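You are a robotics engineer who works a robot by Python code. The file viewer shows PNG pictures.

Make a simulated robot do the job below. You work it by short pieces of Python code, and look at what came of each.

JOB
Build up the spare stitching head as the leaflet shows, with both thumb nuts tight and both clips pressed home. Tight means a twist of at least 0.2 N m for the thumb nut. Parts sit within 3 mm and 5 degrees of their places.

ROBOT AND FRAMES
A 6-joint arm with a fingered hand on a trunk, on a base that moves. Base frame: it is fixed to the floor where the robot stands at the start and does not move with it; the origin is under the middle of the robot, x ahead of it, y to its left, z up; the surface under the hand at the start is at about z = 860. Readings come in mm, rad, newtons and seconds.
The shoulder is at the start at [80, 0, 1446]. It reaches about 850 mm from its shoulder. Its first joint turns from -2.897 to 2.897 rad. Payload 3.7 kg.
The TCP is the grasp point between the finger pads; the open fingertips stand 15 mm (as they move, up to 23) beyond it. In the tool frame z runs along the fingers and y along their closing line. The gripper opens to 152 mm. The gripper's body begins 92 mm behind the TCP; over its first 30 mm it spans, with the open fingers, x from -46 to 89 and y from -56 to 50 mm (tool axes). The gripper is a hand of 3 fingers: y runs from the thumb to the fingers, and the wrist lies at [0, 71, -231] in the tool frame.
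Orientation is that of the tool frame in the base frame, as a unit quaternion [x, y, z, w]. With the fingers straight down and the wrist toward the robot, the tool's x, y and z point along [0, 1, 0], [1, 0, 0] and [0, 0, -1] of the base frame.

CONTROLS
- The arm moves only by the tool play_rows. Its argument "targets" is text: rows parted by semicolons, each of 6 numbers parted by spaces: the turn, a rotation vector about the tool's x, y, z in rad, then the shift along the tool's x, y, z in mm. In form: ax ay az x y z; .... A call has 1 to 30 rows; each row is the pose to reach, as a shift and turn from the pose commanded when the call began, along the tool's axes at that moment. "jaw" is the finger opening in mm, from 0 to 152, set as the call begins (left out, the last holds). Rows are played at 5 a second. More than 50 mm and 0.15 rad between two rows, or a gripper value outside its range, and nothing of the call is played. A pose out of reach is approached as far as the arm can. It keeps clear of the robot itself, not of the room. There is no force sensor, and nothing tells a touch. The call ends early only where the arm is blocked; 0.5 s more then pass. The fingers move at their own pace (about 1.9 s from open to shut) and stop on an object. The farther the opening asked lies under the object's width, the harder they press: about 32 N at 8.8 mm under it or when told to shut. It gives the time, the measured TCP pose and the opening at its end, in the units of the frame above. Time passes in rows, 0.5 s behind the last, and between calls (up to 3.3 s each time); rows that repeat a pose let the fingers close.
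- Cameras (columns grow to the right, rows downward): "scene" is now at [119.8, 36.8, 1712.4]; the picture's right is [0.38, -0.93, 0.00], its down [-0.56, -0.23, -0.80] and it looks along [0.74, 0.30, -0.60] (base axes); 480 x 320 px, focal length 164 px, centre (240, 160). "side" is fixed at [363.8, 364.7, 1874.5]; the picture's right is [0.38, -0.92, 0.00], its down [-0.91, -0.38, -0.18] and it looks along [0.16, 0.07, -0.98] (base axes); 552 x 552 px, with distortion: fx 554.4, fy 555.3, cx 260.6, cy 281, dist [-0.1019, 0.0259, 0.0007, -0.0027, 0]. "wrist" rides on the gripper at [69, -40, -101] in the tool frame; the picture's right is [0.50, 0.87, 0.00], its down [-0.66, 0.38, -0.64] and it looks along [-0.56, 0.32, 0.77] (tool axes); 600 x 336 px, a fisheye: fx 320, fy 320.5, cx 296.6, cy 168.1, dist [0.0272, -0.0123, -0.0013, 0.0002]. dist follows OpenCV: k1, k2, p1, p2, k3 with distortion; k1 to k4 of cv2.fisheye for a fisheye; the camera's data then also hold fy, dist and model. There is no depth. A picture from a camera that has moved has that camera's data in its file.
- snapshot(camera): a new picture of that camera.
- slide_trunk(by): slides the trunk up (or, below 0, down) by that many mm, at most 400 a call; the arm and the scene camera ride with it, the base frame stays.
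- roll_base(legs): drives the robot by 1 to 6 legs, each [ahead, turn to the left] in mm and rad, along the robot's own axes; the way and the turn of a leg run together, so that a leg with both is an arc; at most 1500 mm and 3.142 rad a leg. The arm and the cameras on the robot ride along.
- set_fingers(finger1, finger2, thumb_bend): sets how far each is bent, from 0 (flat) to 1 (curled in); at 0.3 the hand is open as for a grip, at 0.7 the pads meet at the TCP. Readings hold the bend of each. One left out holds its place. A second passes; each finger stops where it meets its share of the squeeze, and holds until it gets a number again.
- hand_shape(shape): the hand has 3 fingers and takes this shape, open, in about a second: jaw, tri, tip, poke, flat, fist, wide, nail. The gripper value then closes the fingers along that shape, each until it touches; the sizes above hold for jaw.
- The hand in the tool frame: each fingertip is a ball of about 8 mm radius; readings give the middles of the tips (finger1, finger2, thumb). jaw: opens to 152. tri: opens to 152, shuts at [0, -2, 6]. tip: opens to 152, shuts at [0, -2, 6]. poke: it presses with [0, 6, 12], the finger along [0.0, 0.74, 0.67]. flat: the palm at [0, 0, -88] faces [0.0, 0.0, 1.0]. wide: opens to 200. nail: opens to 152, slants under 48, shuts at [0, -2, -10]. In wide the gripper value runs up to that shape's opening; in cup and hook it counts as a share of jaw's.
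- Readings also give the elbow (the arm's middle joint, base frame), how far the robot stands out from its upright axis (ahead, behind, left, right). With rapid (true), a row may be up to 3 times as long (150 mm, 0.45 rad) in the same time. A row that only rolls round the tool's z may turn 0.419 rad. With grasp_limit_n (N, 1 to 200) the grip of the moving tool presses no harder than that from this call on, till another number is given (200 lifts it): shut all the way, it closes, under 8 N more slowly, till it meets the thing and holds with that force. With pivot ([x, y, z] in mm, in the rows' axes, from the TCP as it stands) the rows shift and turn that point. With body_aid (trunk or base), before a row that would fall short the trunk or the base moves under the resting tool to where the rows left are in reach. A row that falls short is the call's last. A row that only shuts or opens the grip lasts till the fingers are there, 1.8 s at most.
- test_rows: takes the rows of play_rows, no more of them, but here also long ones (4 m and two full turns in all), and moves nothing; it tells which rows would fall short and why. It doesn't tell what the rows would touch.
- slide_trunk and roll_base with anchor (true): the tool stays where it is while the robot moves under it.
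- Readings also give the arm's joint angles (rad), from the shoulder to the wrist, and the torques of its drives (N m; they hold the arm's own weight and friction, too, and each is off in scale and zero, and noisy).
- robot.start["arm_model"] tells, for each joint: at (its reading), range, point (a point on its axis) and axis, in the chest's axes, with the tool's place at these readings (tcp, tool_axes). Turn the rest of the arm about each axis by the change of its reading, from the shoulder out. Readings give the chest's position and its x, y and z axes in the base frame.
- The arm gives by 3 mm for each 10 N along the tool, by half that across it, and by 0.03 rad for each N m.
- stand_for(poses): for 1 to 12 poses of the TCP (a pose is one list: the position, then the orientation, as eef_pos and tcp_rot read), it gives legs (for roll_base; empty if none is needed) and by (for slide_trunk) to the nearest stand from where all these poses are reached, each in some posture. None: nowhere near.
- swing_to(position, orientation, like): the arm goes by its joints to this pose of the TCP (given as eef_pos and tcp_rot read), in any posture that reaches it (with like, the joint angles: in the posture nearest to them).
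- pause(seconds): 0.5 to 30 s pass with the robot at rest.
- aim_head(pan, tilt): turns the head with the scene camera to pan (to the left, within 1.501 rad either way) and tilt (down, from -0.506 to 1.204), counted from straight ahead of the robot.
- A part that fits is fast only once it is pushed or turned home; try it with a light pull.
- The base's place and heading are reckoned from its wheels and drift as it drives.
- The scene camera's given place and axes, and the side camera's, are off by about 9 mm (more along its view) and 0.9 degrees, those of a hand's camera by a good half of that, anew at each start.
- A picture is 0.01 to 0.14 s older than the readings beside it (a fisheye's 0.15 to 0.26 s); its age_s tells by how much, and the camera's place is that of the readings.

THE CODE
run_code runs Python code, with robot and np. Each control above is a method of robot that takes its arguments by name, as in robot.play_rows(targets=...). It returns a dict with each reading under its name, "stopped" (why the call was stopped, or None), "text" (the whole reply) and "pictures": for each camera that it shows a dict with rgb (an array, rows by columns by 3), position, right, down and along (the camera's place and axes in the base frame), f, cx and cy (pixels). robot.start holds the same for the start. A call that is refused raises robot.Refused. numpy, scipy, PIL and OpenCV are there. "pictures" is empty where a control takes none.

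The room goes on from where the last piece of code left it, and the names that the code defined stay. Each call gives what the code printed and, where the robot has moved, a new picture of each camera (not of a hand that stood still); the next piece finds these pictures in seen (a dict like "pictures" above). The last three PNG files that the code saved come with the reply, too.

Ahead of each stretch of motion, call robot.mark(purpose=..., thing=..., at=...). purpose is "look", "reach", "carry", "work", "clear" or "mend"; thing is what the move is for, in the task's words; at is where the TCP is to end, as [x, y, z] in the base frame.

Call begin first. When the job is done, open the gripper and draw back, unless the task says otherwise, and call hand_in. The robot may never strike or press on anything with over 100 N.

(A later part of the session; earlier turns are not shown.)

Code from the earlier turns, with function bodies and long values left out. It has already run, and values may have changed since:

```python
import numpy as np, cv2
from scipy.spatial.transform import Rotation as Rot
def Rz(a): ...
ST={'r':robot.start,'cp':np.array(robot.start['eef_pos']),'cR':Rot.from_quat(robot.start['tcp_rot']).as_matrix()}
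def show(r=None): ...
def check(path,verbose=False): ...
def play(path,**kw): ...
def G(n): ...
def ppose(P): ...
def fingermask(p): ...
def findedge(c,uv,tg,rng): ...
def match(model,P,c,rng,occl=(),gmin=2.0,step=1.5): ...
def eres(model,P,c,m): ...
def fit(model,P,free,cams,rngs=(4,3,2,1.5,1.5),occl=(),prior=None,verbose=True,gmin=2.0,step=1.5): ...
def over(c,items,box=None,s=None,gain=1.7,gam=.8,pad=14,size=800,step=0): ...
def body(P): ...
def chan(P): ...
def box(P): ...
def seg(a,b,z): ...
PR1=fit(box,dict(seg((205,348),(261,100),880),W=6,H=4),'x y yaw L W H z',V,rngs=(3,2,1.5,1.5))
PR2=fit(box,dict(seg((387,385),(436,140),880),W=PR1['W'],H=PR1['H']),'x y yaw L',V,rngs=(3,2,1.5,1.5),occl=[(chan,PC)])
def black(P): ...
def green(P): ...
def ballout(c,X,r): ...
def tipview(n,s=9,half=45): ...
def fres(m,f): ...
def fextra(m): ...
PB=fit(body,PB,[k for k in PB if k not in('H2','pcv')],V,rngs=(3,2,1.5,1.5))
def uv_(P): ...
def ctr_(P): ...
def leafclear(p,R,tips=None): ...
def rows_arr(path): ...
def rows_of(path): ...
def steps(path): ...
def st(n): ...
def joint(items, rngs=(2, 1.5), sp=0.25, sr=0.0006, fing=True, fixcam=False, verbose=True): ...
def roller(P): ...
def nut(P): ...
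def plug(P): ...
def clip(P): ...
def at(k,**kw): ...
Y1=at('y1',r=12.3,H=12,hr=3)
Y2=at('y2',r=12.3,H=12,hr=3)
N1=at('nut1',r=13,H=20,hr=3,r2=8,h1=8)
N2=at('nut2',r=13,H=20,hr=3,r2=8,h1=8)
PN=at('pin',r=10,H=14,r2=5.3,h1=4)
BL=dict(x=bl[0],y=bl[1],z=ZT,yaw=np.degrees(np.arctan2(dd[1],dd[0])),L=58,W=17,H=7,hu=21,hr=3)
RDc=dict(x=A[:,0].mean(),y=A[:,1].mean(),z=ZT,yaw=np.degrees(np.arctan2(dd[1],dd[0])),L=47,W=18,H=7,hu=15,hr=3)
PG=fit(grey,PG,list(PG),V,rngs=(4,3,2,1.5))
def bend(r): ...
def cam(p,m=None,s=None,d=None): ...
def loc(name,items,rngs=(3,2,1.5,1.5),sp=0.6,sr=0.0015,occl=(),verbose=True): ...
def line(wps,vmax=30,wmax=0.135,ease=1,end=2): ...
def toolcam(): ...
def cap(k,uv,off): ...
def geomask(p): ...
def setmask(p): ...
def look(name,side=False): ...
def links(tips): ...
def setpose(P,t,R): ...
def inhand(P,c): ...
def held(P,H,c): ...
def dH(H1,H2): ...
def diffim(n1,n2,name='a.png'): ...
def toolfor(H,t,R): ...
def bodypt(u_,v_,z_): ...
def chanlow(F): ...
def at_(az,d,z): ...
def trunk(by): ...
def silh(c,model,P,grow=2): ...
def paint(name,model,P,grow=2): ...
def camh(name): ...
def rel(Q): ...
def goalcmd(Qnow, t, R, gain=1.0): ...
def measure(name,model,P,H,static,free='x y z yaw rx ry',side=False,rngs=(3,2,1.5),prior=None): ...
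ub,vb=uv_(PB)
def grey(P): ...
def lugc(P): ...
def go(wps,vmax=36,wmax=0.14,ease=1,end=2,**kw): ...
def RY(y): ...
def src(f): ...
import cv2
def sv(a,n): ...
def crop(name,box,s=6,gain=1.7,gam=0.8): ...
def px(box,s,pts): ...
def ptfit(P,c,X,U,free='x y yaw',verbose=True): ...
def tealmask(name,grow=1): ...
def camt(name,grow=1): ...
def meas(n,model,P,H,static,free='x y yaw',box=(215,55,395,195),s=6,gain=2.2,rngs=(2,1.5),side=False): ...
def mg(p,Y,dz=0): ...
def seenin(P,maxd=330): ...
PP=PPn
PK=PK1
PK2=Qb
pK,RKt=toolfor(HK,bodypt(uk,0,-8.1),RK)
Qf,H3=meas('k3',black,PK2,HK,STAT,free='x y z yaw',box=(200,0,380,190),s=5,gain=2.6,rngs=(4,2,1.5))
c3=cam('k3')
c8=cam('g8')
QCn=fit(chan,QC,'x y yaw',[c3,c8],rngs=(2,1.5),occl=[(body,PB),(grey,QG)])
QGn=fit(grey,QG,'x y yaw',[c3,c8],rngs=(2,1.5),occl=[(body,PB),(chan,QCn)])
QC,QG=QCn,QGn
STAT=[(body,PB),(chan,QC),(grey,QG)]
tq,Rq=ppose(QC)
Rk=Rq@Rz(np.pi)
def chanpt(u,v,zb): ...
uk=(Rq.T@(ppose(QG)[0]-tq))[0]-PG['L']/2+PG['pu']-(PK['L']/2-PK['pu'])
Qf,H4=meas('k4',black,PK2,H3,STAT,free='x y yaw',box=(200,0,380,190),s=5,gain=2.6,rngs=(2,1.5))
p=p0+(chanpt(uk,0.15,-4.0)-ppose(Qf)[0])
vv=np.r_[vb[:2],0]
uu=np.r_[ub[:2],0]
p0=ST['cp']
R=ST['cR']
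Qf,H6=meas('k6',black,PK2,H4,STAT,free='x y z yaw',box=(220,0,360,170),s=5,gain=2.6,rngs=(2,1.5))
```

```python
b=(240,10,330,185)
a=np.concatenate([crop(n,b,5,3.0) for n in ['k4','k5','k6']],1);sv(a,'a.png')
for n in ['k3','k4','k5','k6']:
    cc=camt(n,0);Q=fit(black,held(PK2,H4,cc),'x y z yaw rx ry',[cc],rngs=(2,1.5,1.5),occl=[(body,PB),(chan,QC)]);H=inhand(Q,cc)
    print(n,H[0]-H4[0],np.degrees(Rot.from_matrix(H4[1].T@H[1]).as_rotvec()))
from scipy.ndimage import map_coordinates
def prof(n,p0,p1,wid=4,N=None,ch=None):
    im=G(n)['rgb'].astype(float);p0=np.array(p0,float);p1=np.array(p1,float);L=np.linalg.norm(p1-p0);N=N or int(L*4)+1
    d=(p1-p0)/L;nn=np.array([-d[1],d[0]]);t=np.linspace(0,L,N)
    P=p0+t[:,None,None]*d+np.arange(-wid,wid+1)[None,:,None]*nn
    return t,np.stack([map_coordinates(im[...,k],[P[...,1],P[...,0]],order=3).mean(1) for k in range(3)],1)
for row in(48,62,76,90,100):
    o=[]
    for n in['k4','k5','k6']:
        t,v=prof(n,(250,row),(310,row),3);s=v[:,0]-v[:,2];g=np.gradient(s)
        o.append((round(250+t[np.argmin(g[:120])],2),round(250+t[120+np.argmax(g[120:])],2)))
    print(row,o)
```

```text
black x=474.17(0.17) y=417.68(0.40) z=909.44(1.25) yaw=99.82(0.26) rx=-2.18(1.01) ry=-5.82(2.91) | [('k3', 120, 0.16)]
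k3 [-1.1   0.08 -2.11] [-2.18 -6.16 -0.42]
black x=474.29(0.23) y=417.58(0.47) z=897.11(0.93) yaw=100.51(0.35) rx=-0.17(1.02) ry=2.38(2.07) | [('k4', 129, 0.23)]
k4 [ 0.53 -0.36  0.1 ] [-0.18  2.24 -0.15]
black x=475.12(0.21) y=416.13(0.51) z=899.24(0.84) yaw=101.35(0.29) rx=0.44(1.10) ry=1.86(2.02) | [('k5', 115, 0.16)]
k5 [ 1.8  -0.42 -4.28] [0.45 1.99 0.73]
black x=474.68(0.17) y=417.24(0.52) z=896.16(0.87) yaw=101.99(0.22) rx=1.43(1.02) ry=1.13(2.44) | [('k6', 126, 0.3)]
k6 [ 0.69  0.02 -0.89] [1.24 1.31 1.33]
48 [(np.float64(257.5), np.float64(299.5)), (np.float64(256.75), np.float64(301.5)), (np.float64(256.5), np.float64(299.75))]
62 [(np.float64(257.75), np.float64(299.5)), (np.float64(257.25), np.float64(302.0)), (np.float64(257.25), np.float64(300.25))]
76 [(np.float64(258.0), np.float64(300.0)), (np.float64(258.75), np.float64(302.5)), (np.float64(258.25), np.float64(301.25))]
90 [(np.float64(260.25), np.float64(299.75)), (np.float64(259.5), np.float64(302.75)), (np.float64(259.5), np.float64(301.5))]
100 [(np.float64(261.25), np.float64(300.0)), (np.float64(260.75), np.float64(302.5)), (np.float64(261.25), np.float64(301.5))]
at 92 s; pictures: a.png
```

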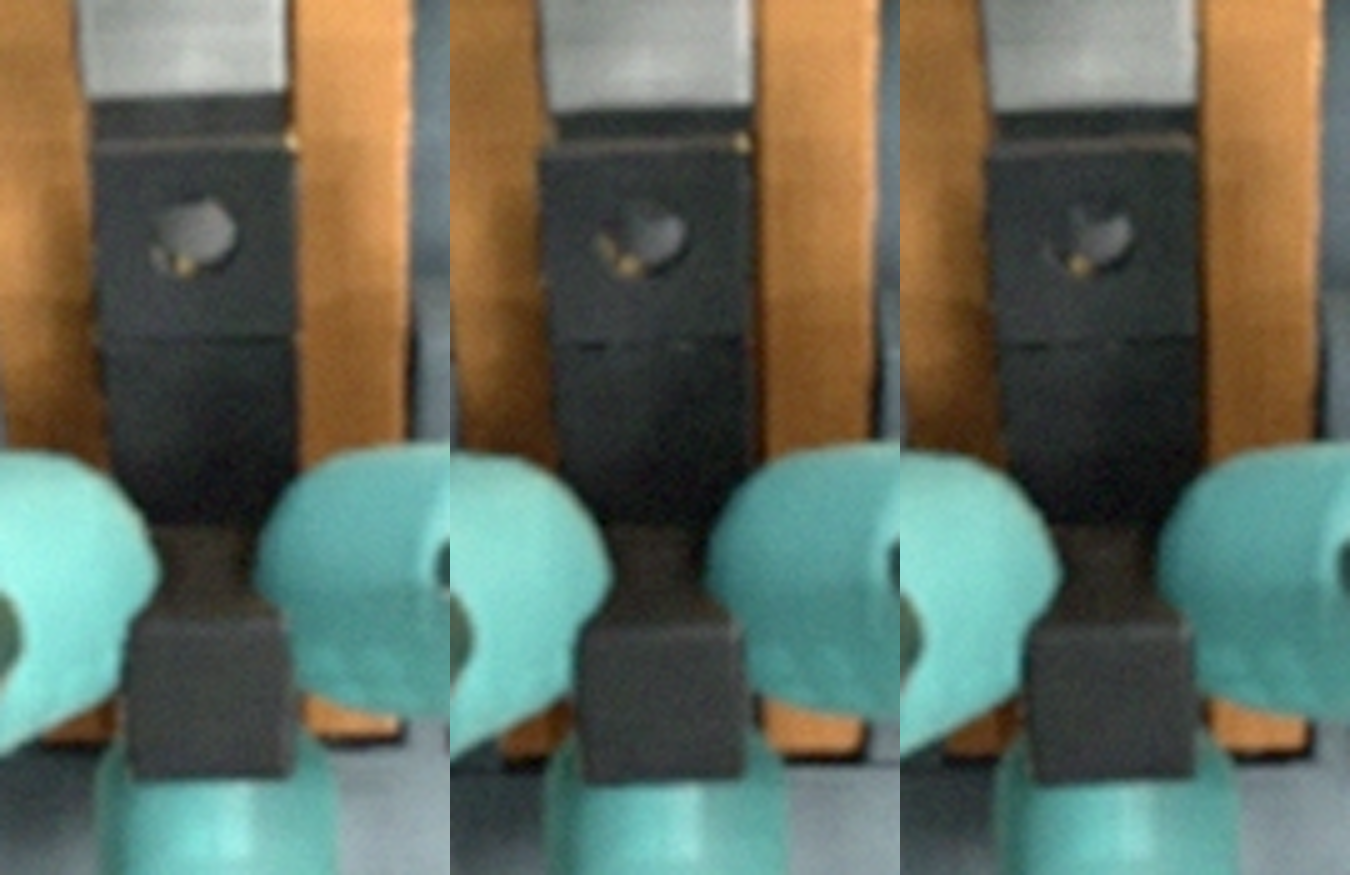

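```python
robot.mark(purpose='mend',thing='black slider',at=[float(x) for x in pK])
p0=ST['cp'];play([(p0+[0,0,3.0],R),(p0+[0,0,3.8]+0.7*uu,R)]);show()
Qf,H7=meas('k7',black,PK2,H4,STAT,free='x y yaw',box=(220,0,360,170),s=5,gain=2.6,rngs=(2,1.5));print('in channel frame',Rq.T@(ppose(Qf)[0]-tq))
a=np.concatenate([crop(n,b,5,3.0) for n in ['k4','k6','k7']],1);sv(a,'b.png')
```

```text
t 92.7 stopped None p [472.7 428.3 921.1] yaw 159.5 tilt 0.3 err [-0.89  0.51  1.  ] [-0.25  0.23 -0.31] gap 15.4 bend [0.68, 0.69, 0.66] tips [[11.9, 6.6, 4.7], [-9.7, 5.6, 4.4], [0.1, -14.2, 5.0]] q [-0.12, -0.021, 0.0, 1.93, -0.611, -1.552, -2.145] chest [130.2, 211.9, 1441.1]
k7 d [ 0.52 -1.18  0.78] [-0.02 -0.03  0.06] n 463 med 0.35 | tcp [472.72 426.7  920.31] yaw 159.51 | minus cmd [-0.87 -1.1   0.21] [-0.2   0.22 -0.28]
as held (array([-29.22,  -0.45,   0.69]), array([  -0.3 ,   -0.42, -179.88]))
black x=474.47(0.08) y=416.60(0.11) yaw=100.77(0.25) | [('k7', 119, 0.27)]
fit (array([-29.26,  -0.45,   0.69]), array([  -0.3 ,   -0.42, -179.75])) slip (array([ 0.04,  0.01, -0.  ]), array([0.  , 0.  , 0.13]))
in channel frame [-29.16  -0.59  13.59]
at 93 s; pictures: scene, wrist, side, a.png, b.png
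```

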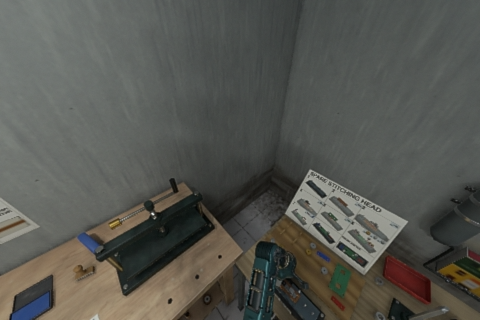

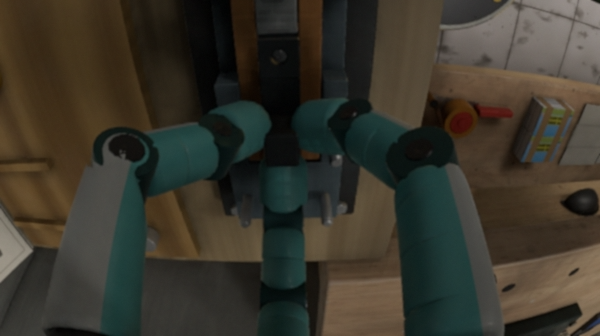

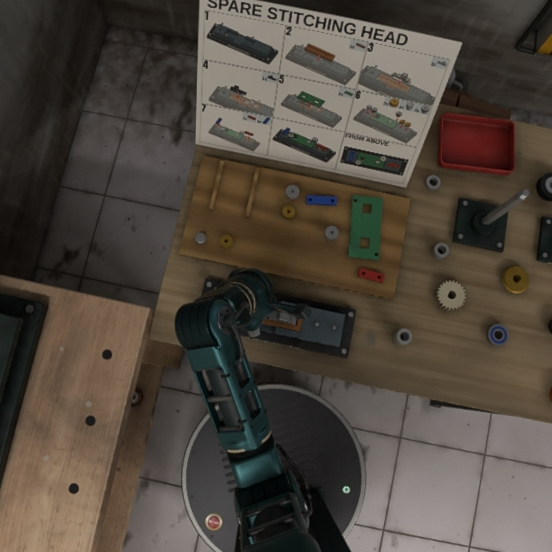

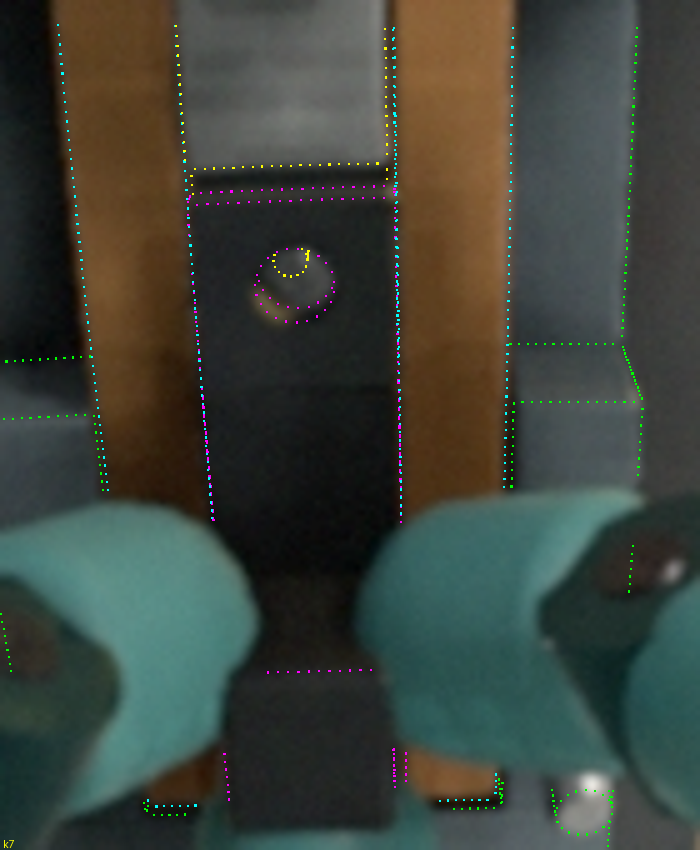

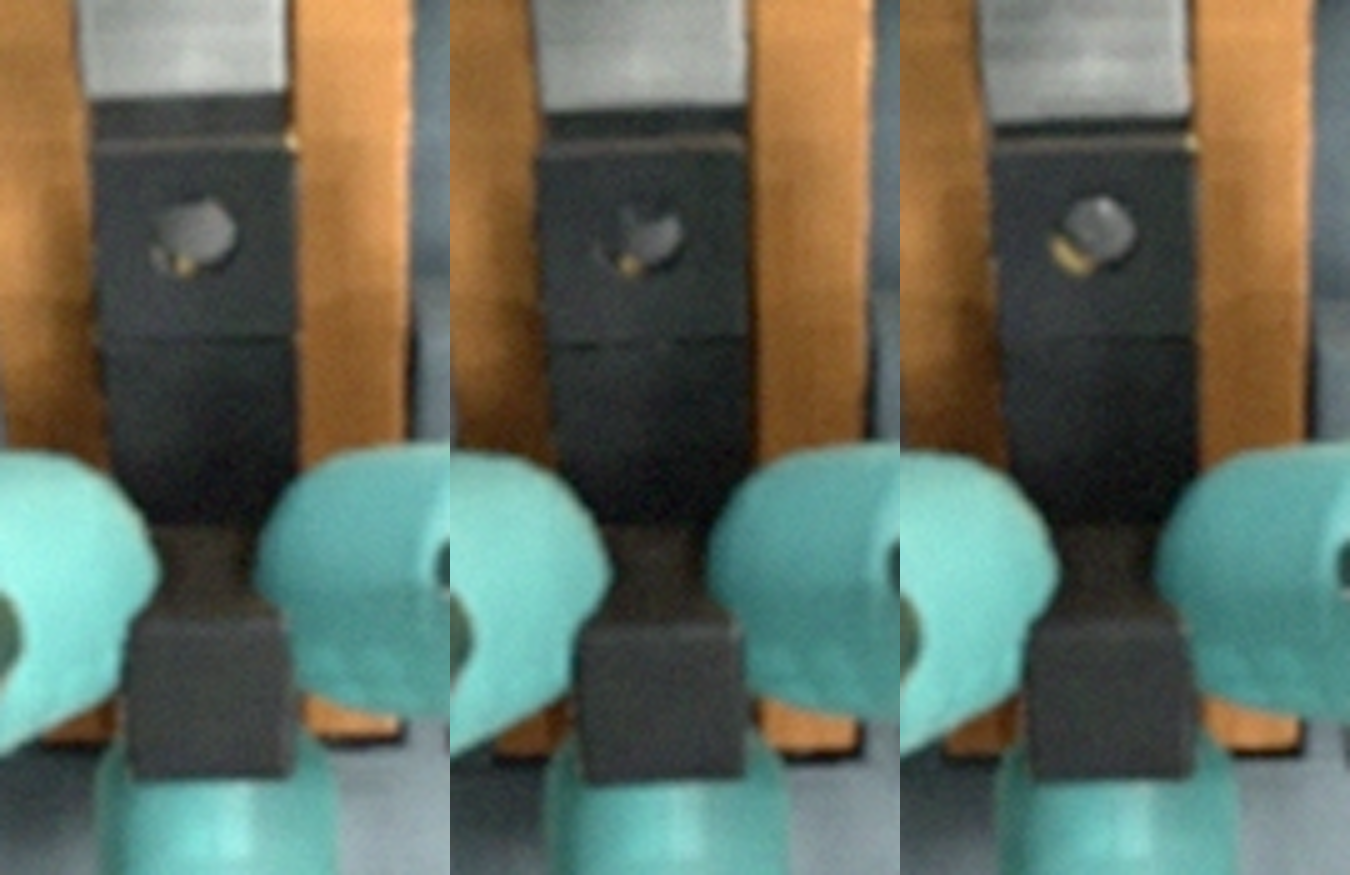

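```python
robot.mark(purpose='carry',thing='black slider',at=[float(x) for x in pK])
p0=ST['cp'];d=0.35*vv-0.5*uu
play([(p0+d+[0,0,-0.4],R),(p0+d+[0,0,-2.0],R),(p0+d+[0,0,-3.8],R)]);show()
Qf,H8=meas('k8',black,PK2,H7,STAT,free='x y yaw',box=(220,0,360,170),s=5,gain=2.6,rngs=(2,1.5));print('in channel frame',Rq.T@(ppose(Qf)[0]-tq))
a=np.concatenate([crop(n,b,5,3.0) for n in ['k6','k7','k8']],1);sv(a,'b.png')
```

```text
t 93.8 stopped None p [473.8 427.9 917.3] yaw 159.5 tilt 0.3 err [-0.04 -0.45  1.  ] [-0.25  0.23 -0.31] gap 15.4 bend [0.68, 0.69, 0.66] tips [[11.9, 6.6, 4.7], [-10.4, 5.7, 4.6], [0.1, -14.2, 5.0]] q [-0.12, -0.023, 0.0, 1.916, -0.611, -1.541, -2.136] chest [130.3, 212.0, 1441.1]
k8 d [-1.35  0.02  1.49] [-0.02  0.01  0.04] n 479 med 0.33 | tcp [472.76 427.17 917.  ] yaw 159.49 | minus cmd [-1.09 -1.17  0.7 ] [-0.26  0.15 -0.3 ]
as held (array([-29.69,  -0.31,  -2.61]), array([  -0.18,   -0.33, -179.77]))
black x=474.43(0.10) y=417.02(0.12) yaw=100.58(0.30) | [('k8', 110, 0.21)]
fit (array([-29.68,  -0.41,  -2.61]), array([  -0.18,   -0.33, -179.94])) slip (array([-0.01,  0.09, -0.  ]), array([-0.  , -0.  , -0.18]))
in channel frame [-29.58  -0.54  10.29]
at 94 s; pictures: scene, wrist, side, a.png, b.png
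```

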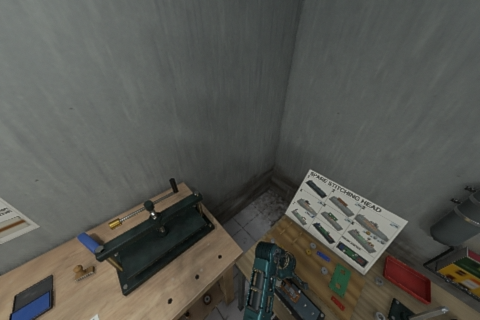

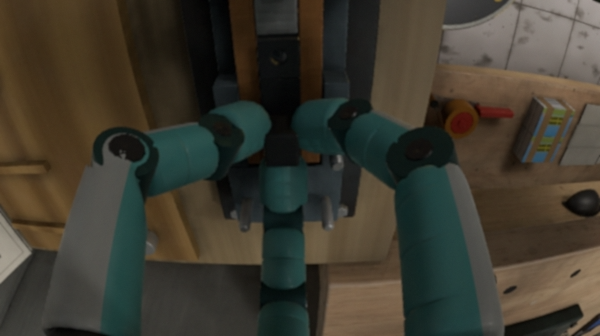

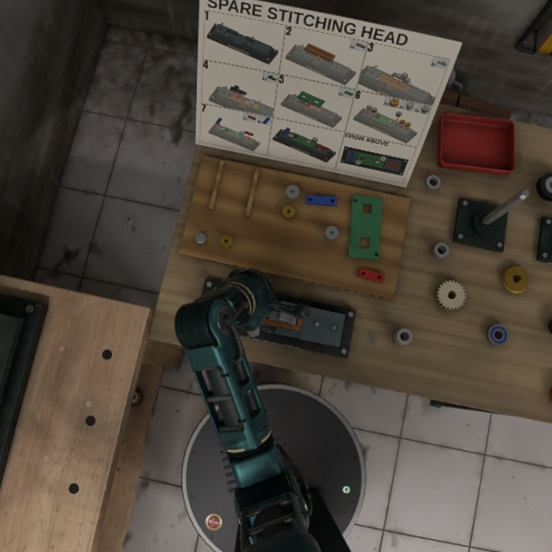

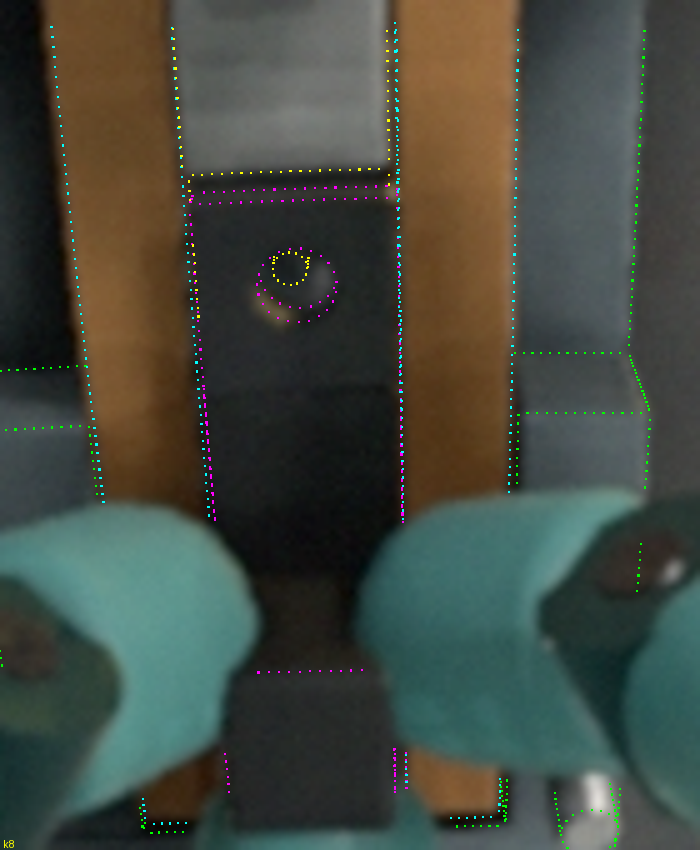

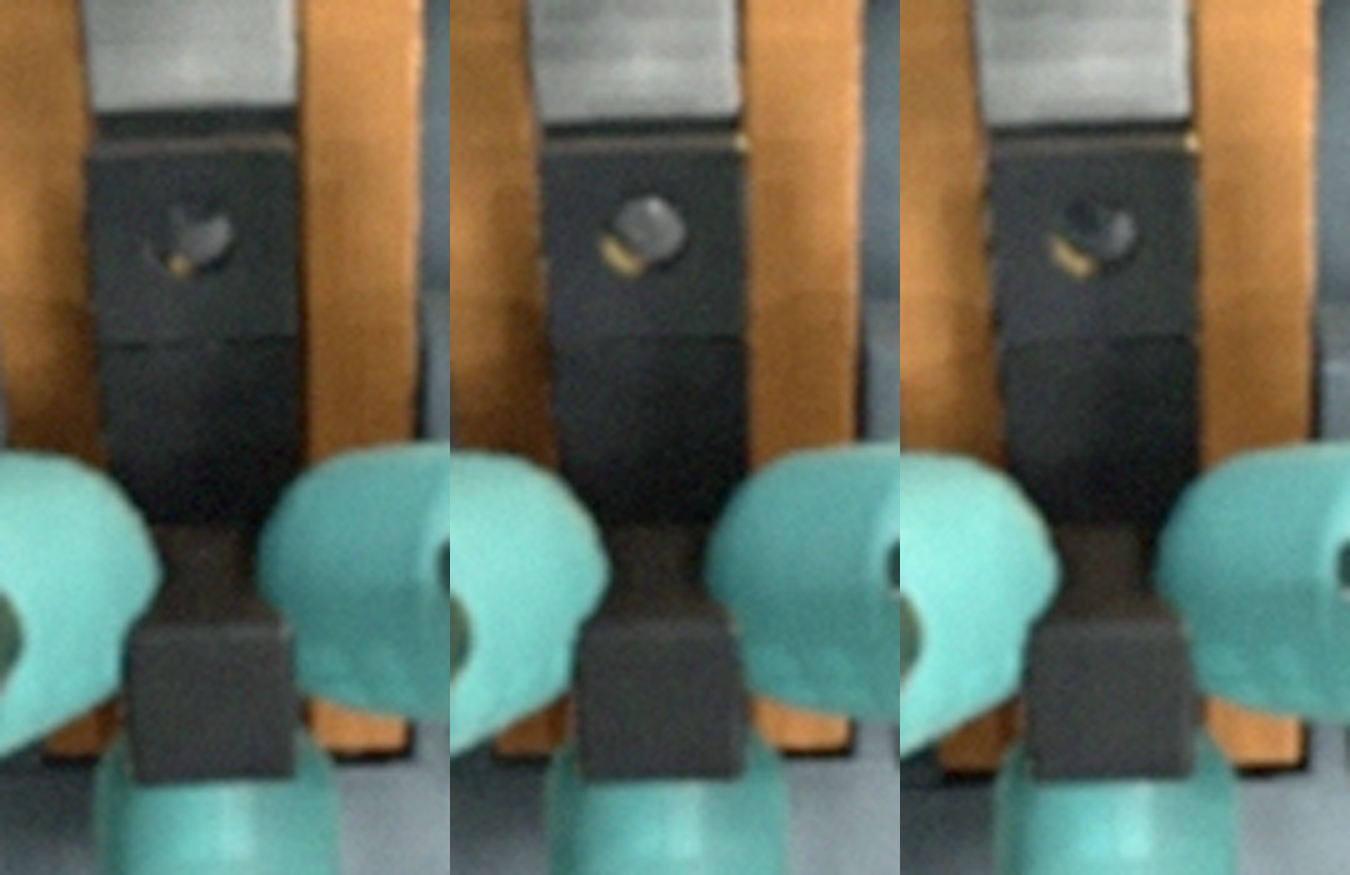

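```python
p0=ST['cp'];d=0.35*vv-0.1*uu
play([(p0+d+[0,0,-1.8],R),(p0+d+[0,0,-3.7],R),(p0+d+[0,0,-5.4],R)]);show()
Qf,H9=meas('k9',black,PK2,H8,STAT,free='x y yaw',box=(220,0,360,170),s=5,gain=2.6,rngs=(2,1.5));print('in channel frame',Rq.T@(ppose(Qf)[0]-tq))
a=np.concatenate([crop(n,b,5,3.0) for n in ['k7','k8','k9']],1);sv(a,'b.png')
```

```text
t 94.9 stopped None p [472.8 428.4 911.8] yaw 159.5 tilt 0.3 err [-1.37 -0.11  0.9 ] [-0.25  0.23 -0.31] gap 15.7 bend [0.68, 0.69, 0.66] tips [[11.9, 6.6, 4.7], [-10.4, 5.7, 4.6], [0.1, -14.2, 5.0]] q [-0.122, -0.023, 0.0, 1.897, -0.613, -1.524, -2.124] chest [130.2, 211.9, 1441.1]
k9 d [ 0.12 -0.81  0.1 ] [-0.03 -0.03  0.1 ] n 469 med 0.31 | tcp [473.29 427.81 912.05] yaw 159.54 | minus cmd [-0.88 -0.7   1.15] [-0.18  0.14 -0.25]
as held (array([-30.24,   0.25,  -7.58]), array([  -0.3 ,   -0.3 , -179.89]))
black x=475.82(0.10) y=417.22(0.13) yaw=100.44(0.32) | [('k9', 104, 0.27)]
fit (array([-29.62,   0.99,  -7.58]), array([  0.3 ,   0.3 , 179.93])) slip (array([-0.61, -0.74,  0.  ]), array([-0.  , -0.  , -0.18]))
in channel frame [-29.53   0.85   5.32]
at 95 s; pictures: scene, wrist, side, a.png, b.png
```

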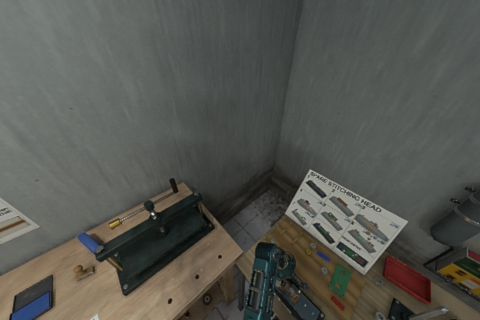

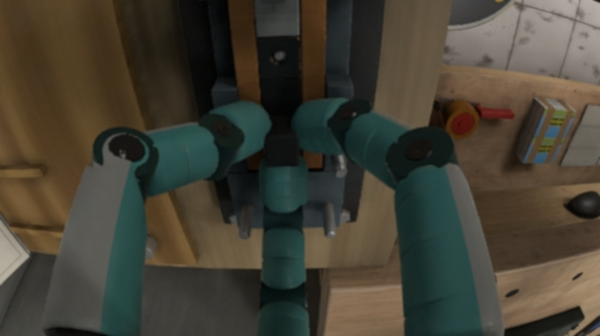

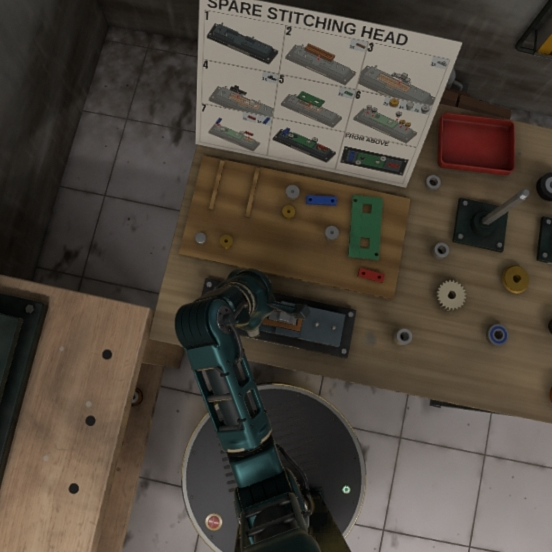

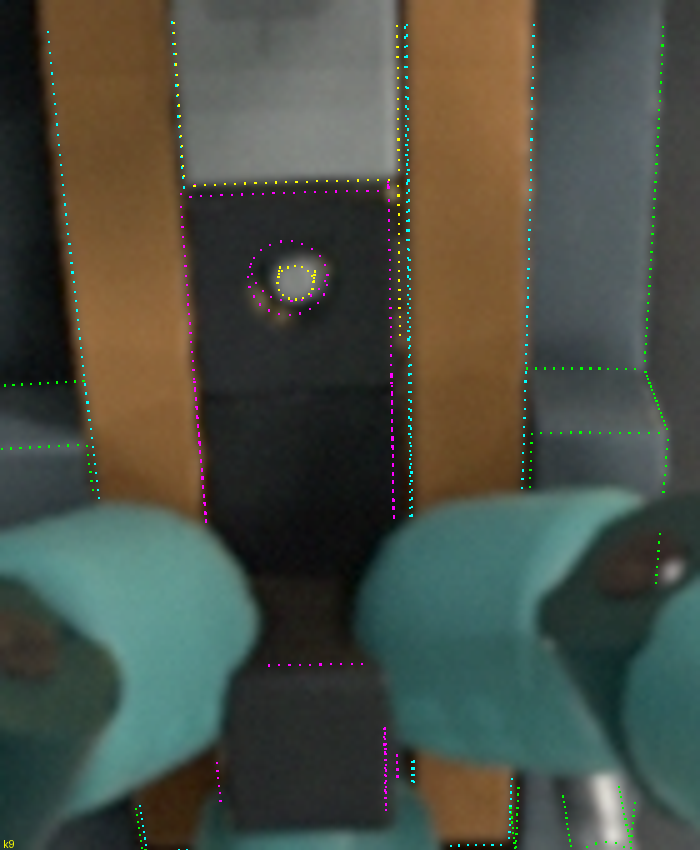

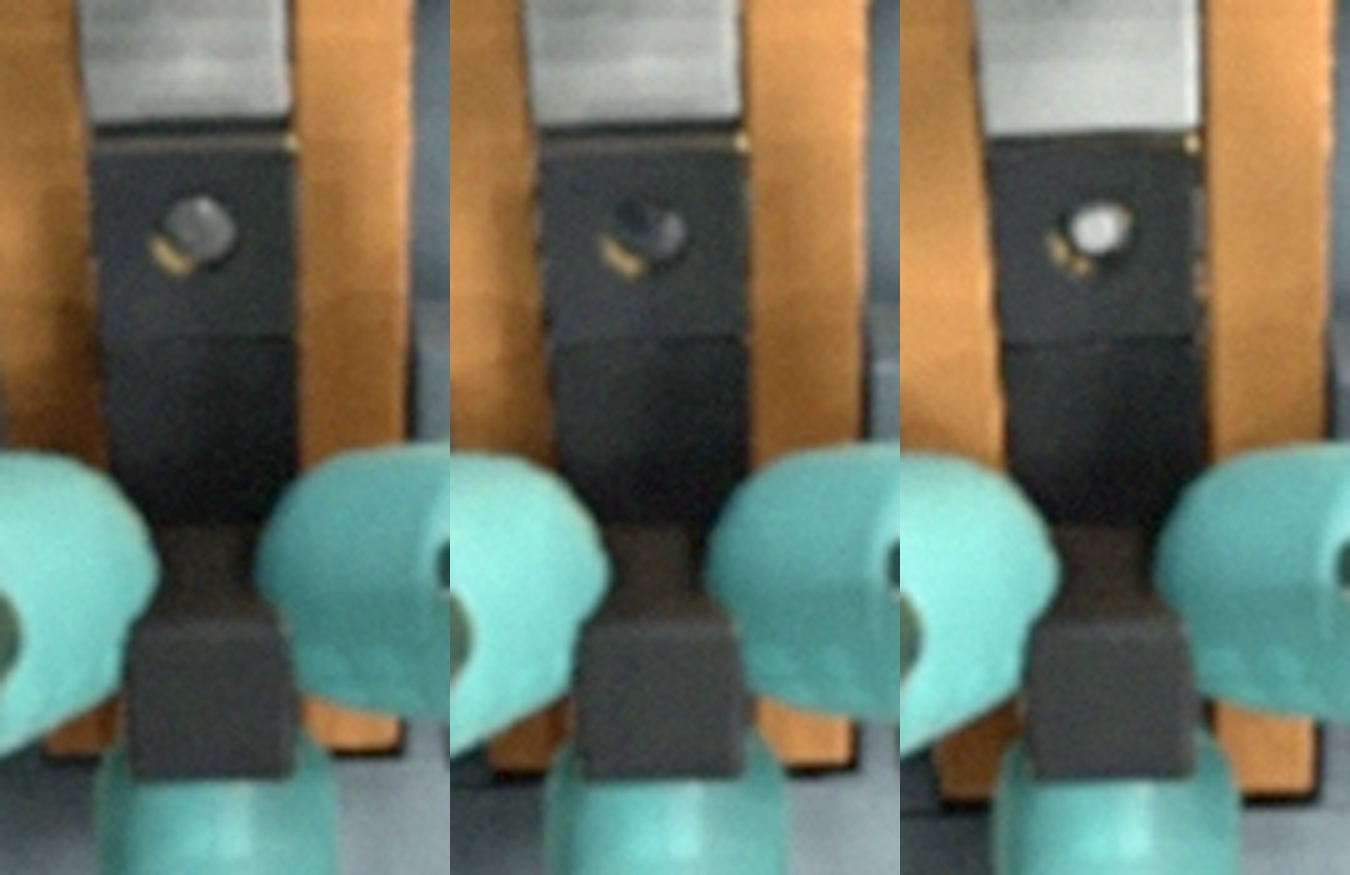

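```python
CSP=[cam(n) for n,d in seenin(PP)];print(seenin(PP))
PP0=dict(PP);PP0['a1']=48.0
PPn=fit(green,PP0,'x y z yaw L W a0 a1 b0 b1 ww hu hu2 hv hr',CSP,rngs=(2.5,2,1.5,1.5))
sv(np.concatenate([cv2.resize(over(cam(n),[(green,PPn)],size=700),(450,700)) for n in ['k2','tray1','turn1']],1),'a.png')
sv(over(cam('k2'),[(green,PPn)],box=(0,0,130,210),s=5),'b.png')
look('k9b',True);sv(over(cam('k9b_s'),[(green,PPn)],size=700),'c.png')
```

```text
[('over1', 319), ('tray1', 253), ('turn1', 310), ('g4', 326), ('g5', 323), ('g6', 318), ('g7', 316), ('g8', 328), ('k1', 198), ('k2', 184)]
green x=707.52(0.10) y=281.37(0.04) z=869.95(0.07) yaw=16.63(0.06) L=122.13(0.13) W=58.18(0.08) a0=28.42(0.16) a1=46.52(0.25) b0=-41.10(0.10) b1=-20.42(0.11) ww=17.07(0.10) hu=50.92(0.30) hu2=50.22(0.14) hv=23.97(0.15) hr=3.21(0.10) | [('over1', 242, 0.16), ('tray1', 259, 0.14), ('turn1', 255, 0.2), ('g4', 172, 0.3), ('g5', 152, 0.35), ('g6', 187, 0.3), ('g7', 182, 0.53), ('g8', 83, 0.36), ('k1', 239, 0.28), ('k2', 314, 0.22)]
at 95 s; pictures: a.png, b.png, c.png
```

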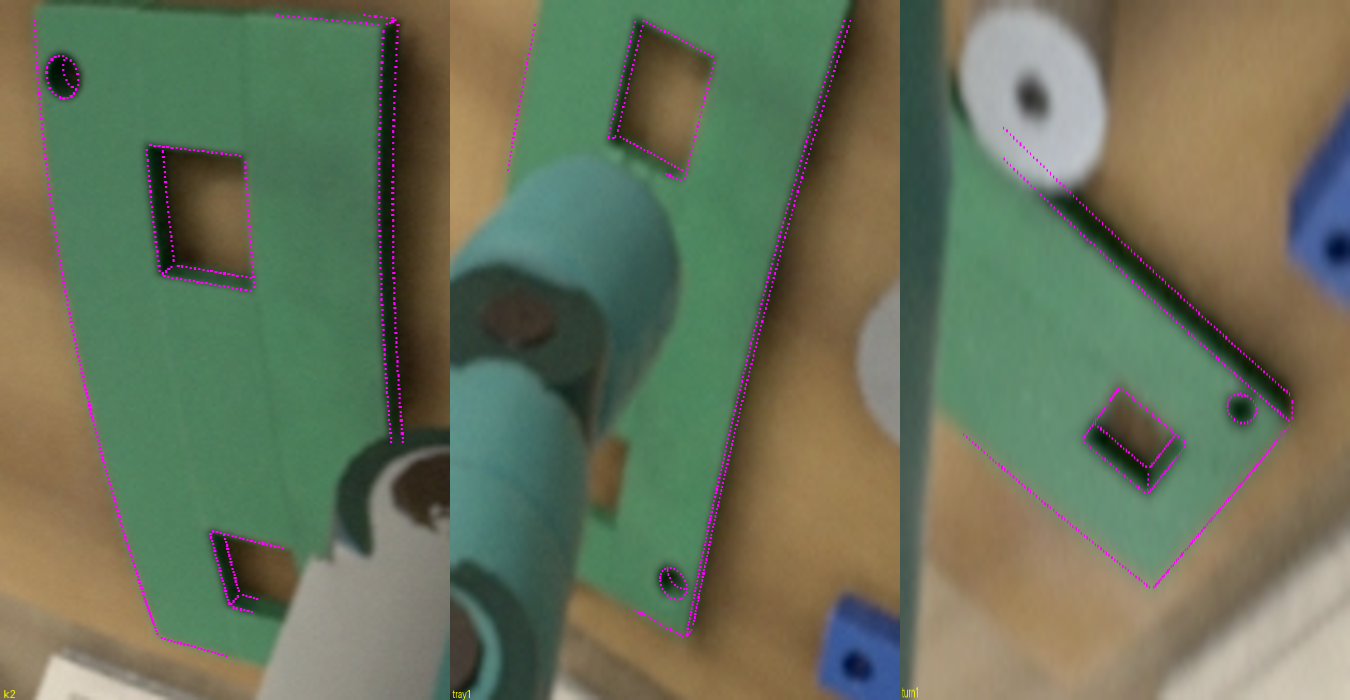

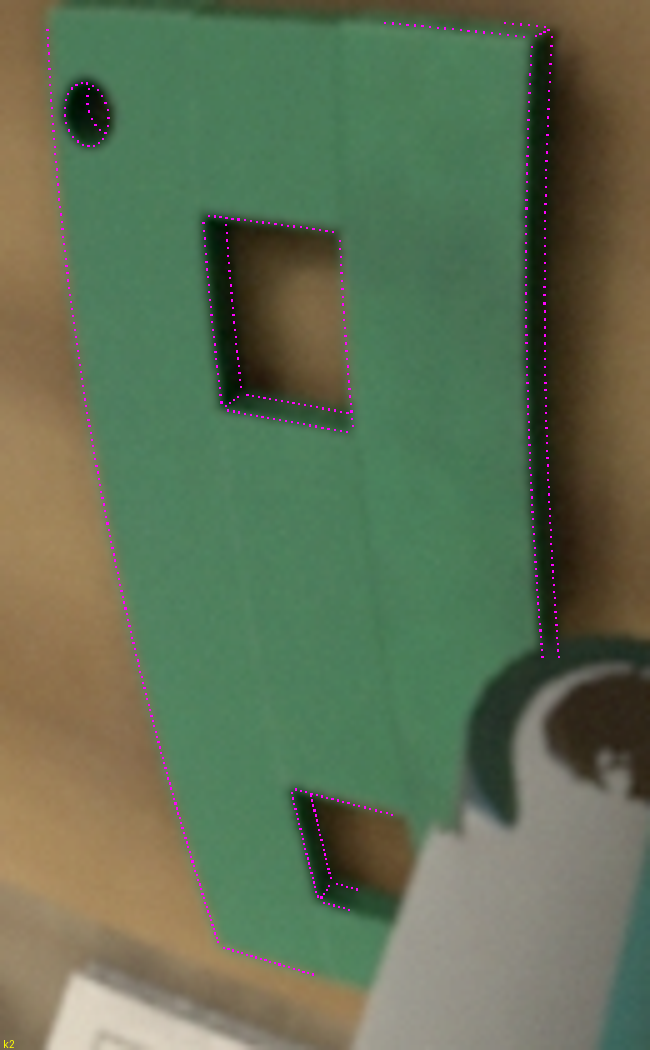

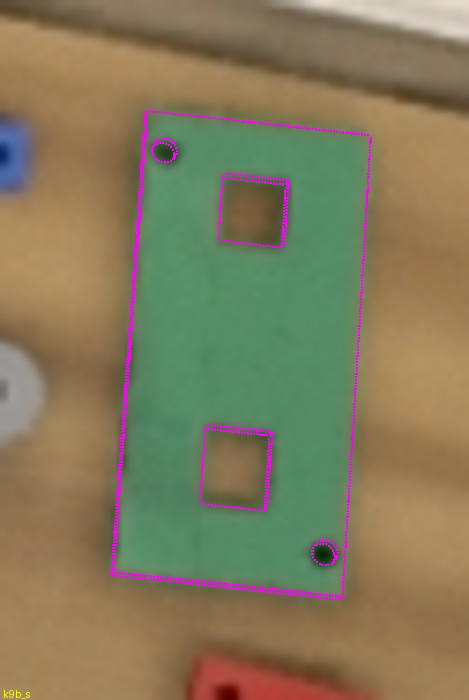

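```python
PP=PPn
p0=ST['cp'];play([(p0+1.1*uu+[0,0,0.4],R),(p0+2.2*uu+[0,0,0.4],R)]);show()
look('k10');Q=held(PK2,H8,cam('k10'));paint('k10',black,Q,3);loc('k10',[(body,PB),(chan,QC)])
c=camt('k10');Q=held(PK2,H8,c);print('black as held',rel(Q))
QGn=fit(grey,setpose(QG,ppose(QG)[0]+1.7*uu,ppose(QG)[1]),'x y',[cam('k10')],rngs=(3,2,1.5),occl=[(body,PB),(chan,QC),(black,Q)]);print(rel(QGn))
sv(over(c,[(black,Q),(grey,QGn),(body,PB),(chan,QC)],box=(220,0,360,170),s=5),'a.png')
PKn=fit(black,PK,'a b lw h3 L W h2 pu',[cam(n) for n in ['k1','chan1','chan2','chan3','chan4','tray1','turn1','ins1','ins2']],rngs=(2,1.5))
```

```text
t 95.8 stopped None p [473.  426.6 911. ] yaw 159.5 tilt 0.3 err [-1.57  0.25 -0.3 ] [-0.25  0.23 -0.31] gap 15.8 bend [0.68, 0.69, 0.66] tips [[11.9, 6.6, 4.7], [-10.4, 5.7, 4.6], [0.1, -14.2, 5.0]] q [-0.113, -0.028, 0.0, 1.902, -0.609, -1.52, -2.129] chest [130.3, 212.1, 1441.1]
k10 d [ 0.05 -0.05  0.37] [-0.   -0.01  0.05] n 463 med 0.31 | tcp [473.54 425.92 912.65] yaw 159.55 | minus cmd [-1.03 -0.43  1.35] [-0.12  0.1  -0.24]
black as held (array([-28.35,   0.17,  -6.98]), array([  -0.38,   -0.22, -179.88]))
grey x=484.52(1.08) y=367.34(5.90) | [('k10', 16, 0.19)]
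(array([21.01,  0.44, -8.1 ]), array([ 0.  ,  0.  , -0.23]))
black a=1.23(0.09) b=16.88(0.20) lw=13.52(0.09) h3=22.79(0.11) L=62.71(0.12) W=15.68(0.05) h2=7.54(0.07) pu=6.86(0.10) | [('k1', 242, 0.12), ('chan1', 253, 0.2), ('chan2', 148, 0.26), ('chan3', 142, 0.51), ('chan4', 142, 0.4), ('tray1', 268, 0.1), ('turn1', 74, 0.3), ('ins1', 197, 0.11), ('ins2', 241, 0.14)]
at 96 s; pictures: scene, wrist, side, a.png
```

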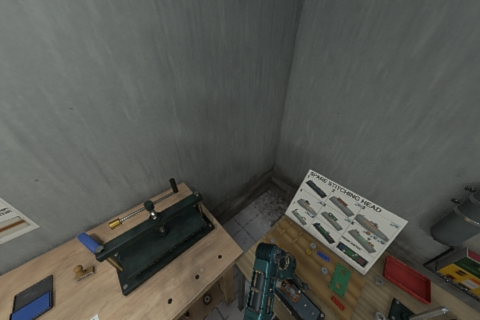

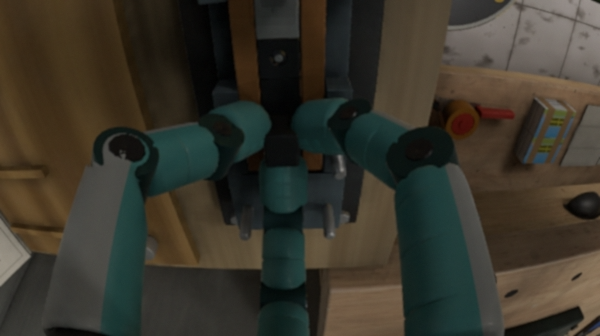

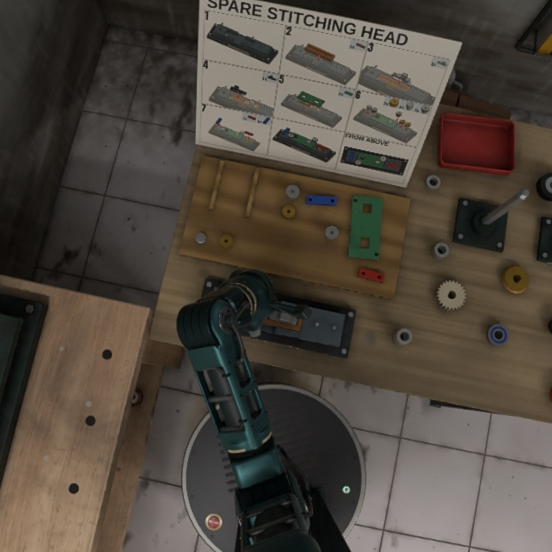

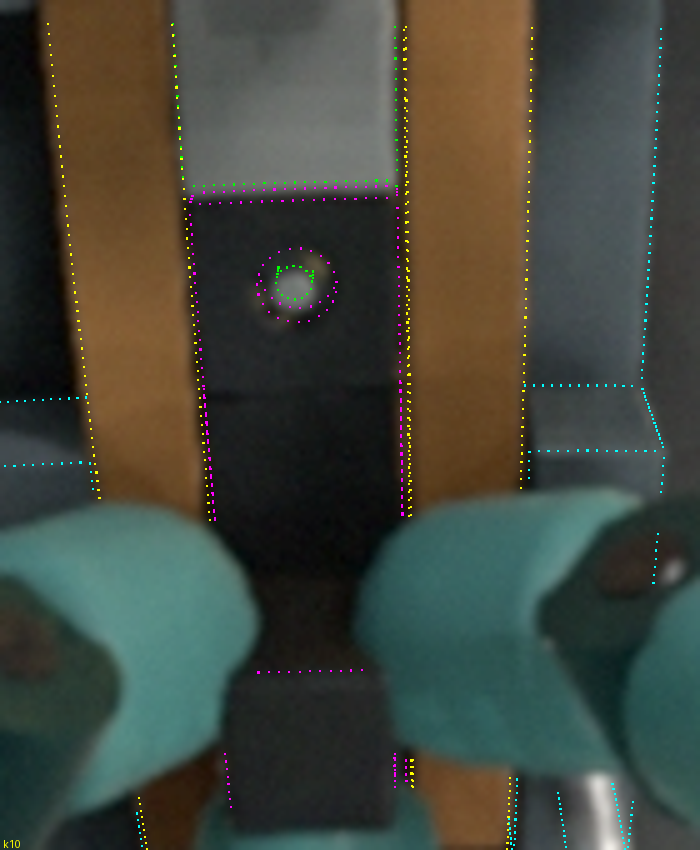

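```python
for k in 'a b lw h3 L W h2 pu'.split(): PK2[k]=PKn[k]
p=ST['cp'].copy()
robot.mark(purpose='clear',thing='black slider',at=[float(p[0]),float(p[1]),938.0])
play([(p,R),(p+[0,0,0.5],R),(p+[0,0,3],R),(p+[0,0,13],R),(p+[0,0,27],R)],jaw=32);show()
QK=setpose(PK2,bodypt(-28.35,0.2,-8.1),Rk);QG=setpose(QG,bodypt(20.5,0.4,-8.1),ppose(QG)[1])
look('k11');c=loc('k11',[(body,PB),(chan,QC)],occl=[(grey,QG),(black,QK)])
QK=fit(black,QK,'x y yaw',[c],rngs=(2,1.5),occl=[(body,PB),(chan,QC),(grey,QG)]);print(rel(QK))
sv(over(c,[(black,QK),(grey,QG),(body,PB),(chan,QC)],box=(200,0,380,190),s=5),'a.png')
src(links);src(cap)
```

```text
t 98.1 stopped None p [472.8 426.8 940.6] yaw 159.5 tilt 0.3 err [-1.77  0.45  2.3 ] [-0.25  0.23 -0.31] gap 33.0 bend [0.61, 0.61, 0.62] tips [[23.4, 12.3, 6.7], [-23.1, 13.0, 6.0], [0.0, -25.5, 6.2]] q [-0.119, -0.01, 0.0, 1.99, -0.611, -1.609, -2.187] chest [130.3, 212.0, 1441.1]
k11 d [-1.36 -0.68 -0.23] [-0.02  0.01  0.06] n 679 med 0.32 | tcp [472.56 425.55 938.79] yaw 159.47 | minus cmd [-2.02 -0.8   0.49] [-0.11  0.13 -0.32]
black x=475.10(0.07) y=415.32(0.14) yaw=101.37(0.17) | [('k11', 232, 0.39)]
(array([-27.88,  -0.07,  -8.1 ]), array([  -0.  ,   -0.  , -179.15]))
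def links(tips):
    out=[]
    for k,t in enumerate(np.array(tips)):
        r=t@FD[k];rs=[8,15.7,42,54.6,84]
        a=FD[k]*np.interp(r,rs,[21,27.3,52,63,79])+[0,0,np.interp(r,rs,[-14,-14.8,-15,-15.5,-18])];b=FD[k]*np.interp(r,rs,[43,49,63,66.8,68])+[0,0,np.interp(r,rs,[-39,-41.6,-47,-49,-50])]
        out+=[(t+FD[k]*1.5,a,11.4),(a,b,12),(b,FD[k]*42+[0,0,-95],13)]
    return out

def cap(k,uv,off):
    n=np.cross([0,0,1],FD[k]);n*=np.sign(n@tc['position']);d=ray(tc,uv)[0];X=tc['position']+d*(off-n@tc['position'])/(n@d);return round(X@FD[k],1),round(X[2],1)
at 98 s; pictures: scene, wrist, side, a.png
```

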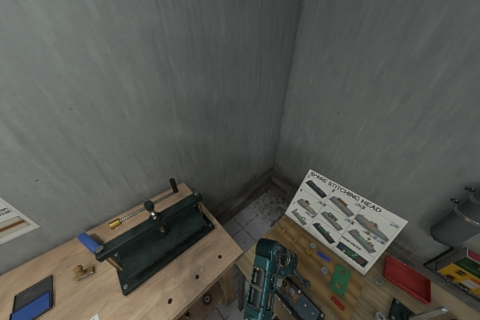

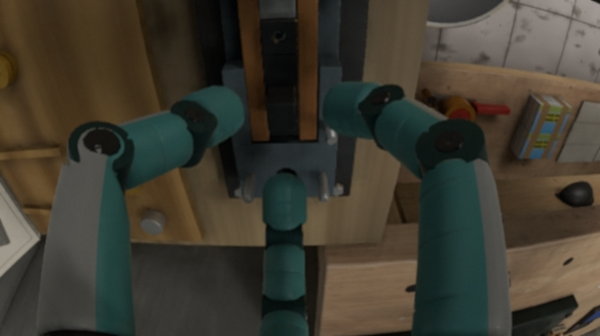

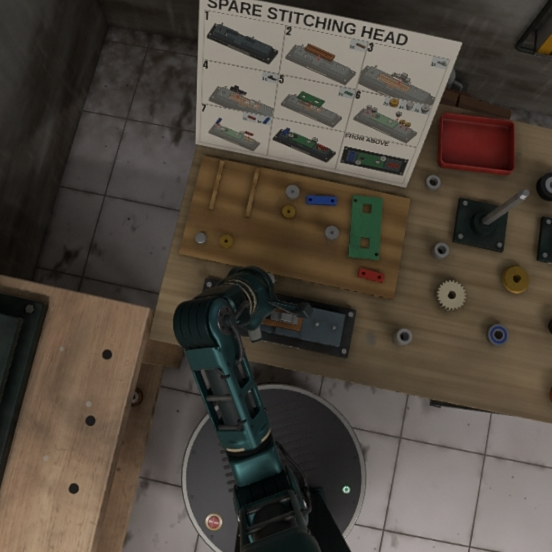

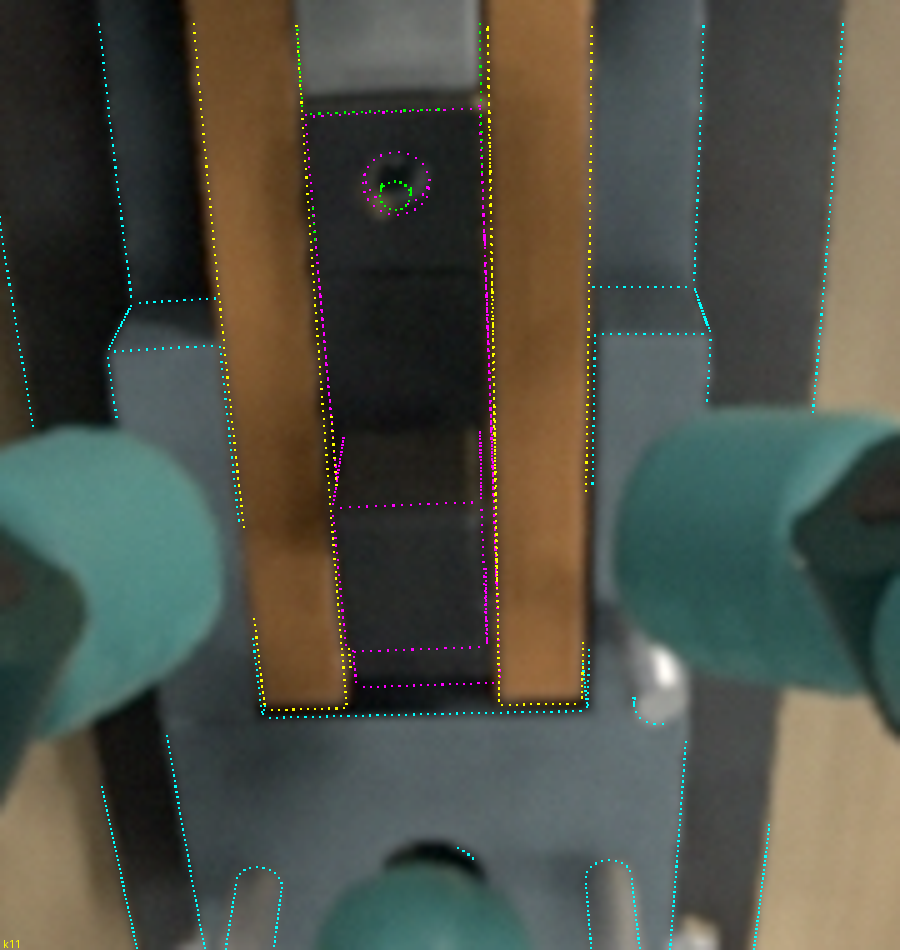

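```python
QG=setpose(QG,bodypt(21.5,0.4,-8.1),ppose(QG)[1])
up,vp=uv_(PP);pc=ctr_(PP);print(up,vp,pc)
YP=PP['yaw']+90
pP=np.array([pc[0],pc[1],0])+12*np.r_[vp[:2],0]
robot.mark(purpose='reach',thing='green plate',at=[float(pP[0]),float(pP[1]),884.0])
wps=[((520,400,944),RY(149)),((640,330,936),RY(120)),(pP+[0,0,912],RY(YP))]
path=line(wps,vmax=38);print(len(path),check(path))
go(wps,vmax=38,jaw=96)
look('p1',side=True);TRAY=[(roller,Y1),(nut,N1),(nut,N2),(plug,PN),(green,PP),(clip,BL),(box,PR1),(box,PR2),(roller,Y2),(clip,RDc)]
c=loc('p1',TRAY)
sv(over(c,TRAY,box=(0,0,600,336),s=2.4),'a.png')
```

```text
[0.96 0.29 0.  ] [-0.29  0.96  0.  ] [707.52 281.37 869.95]
9 0.37684376177413403
t 100.3 stopped None p [704.7 292.4 912.7] yaw 106.2 tilt 0.1 err [ 0.61 -0.47  0.7 ] [-0.02  0.11 -0.41] gap 96.5 bend [0.45, 0.45, 0.45] tips [[49.2, 27.6, 6.9], [-48.8, 27.4, 5.2], [-0.2, -55.5, 5.6]] q [0.421, 0.67, 0.0, 0.84, -0.7, -1.473, -1.593] chest [130.4, 211.8, 1441.1]
p1 d [-0.74  0.28 -0.43] [-0.01  0.12  0.17] n 1023 med 0.18 | tcp [703.7  291.13 911.59] yaw 106.30 | minus cmd [-0.39 -1.74 -0.41] [-0.03  0.19 -0.33]
at 100 s; pictures: scene, wrist, side, a.png
```

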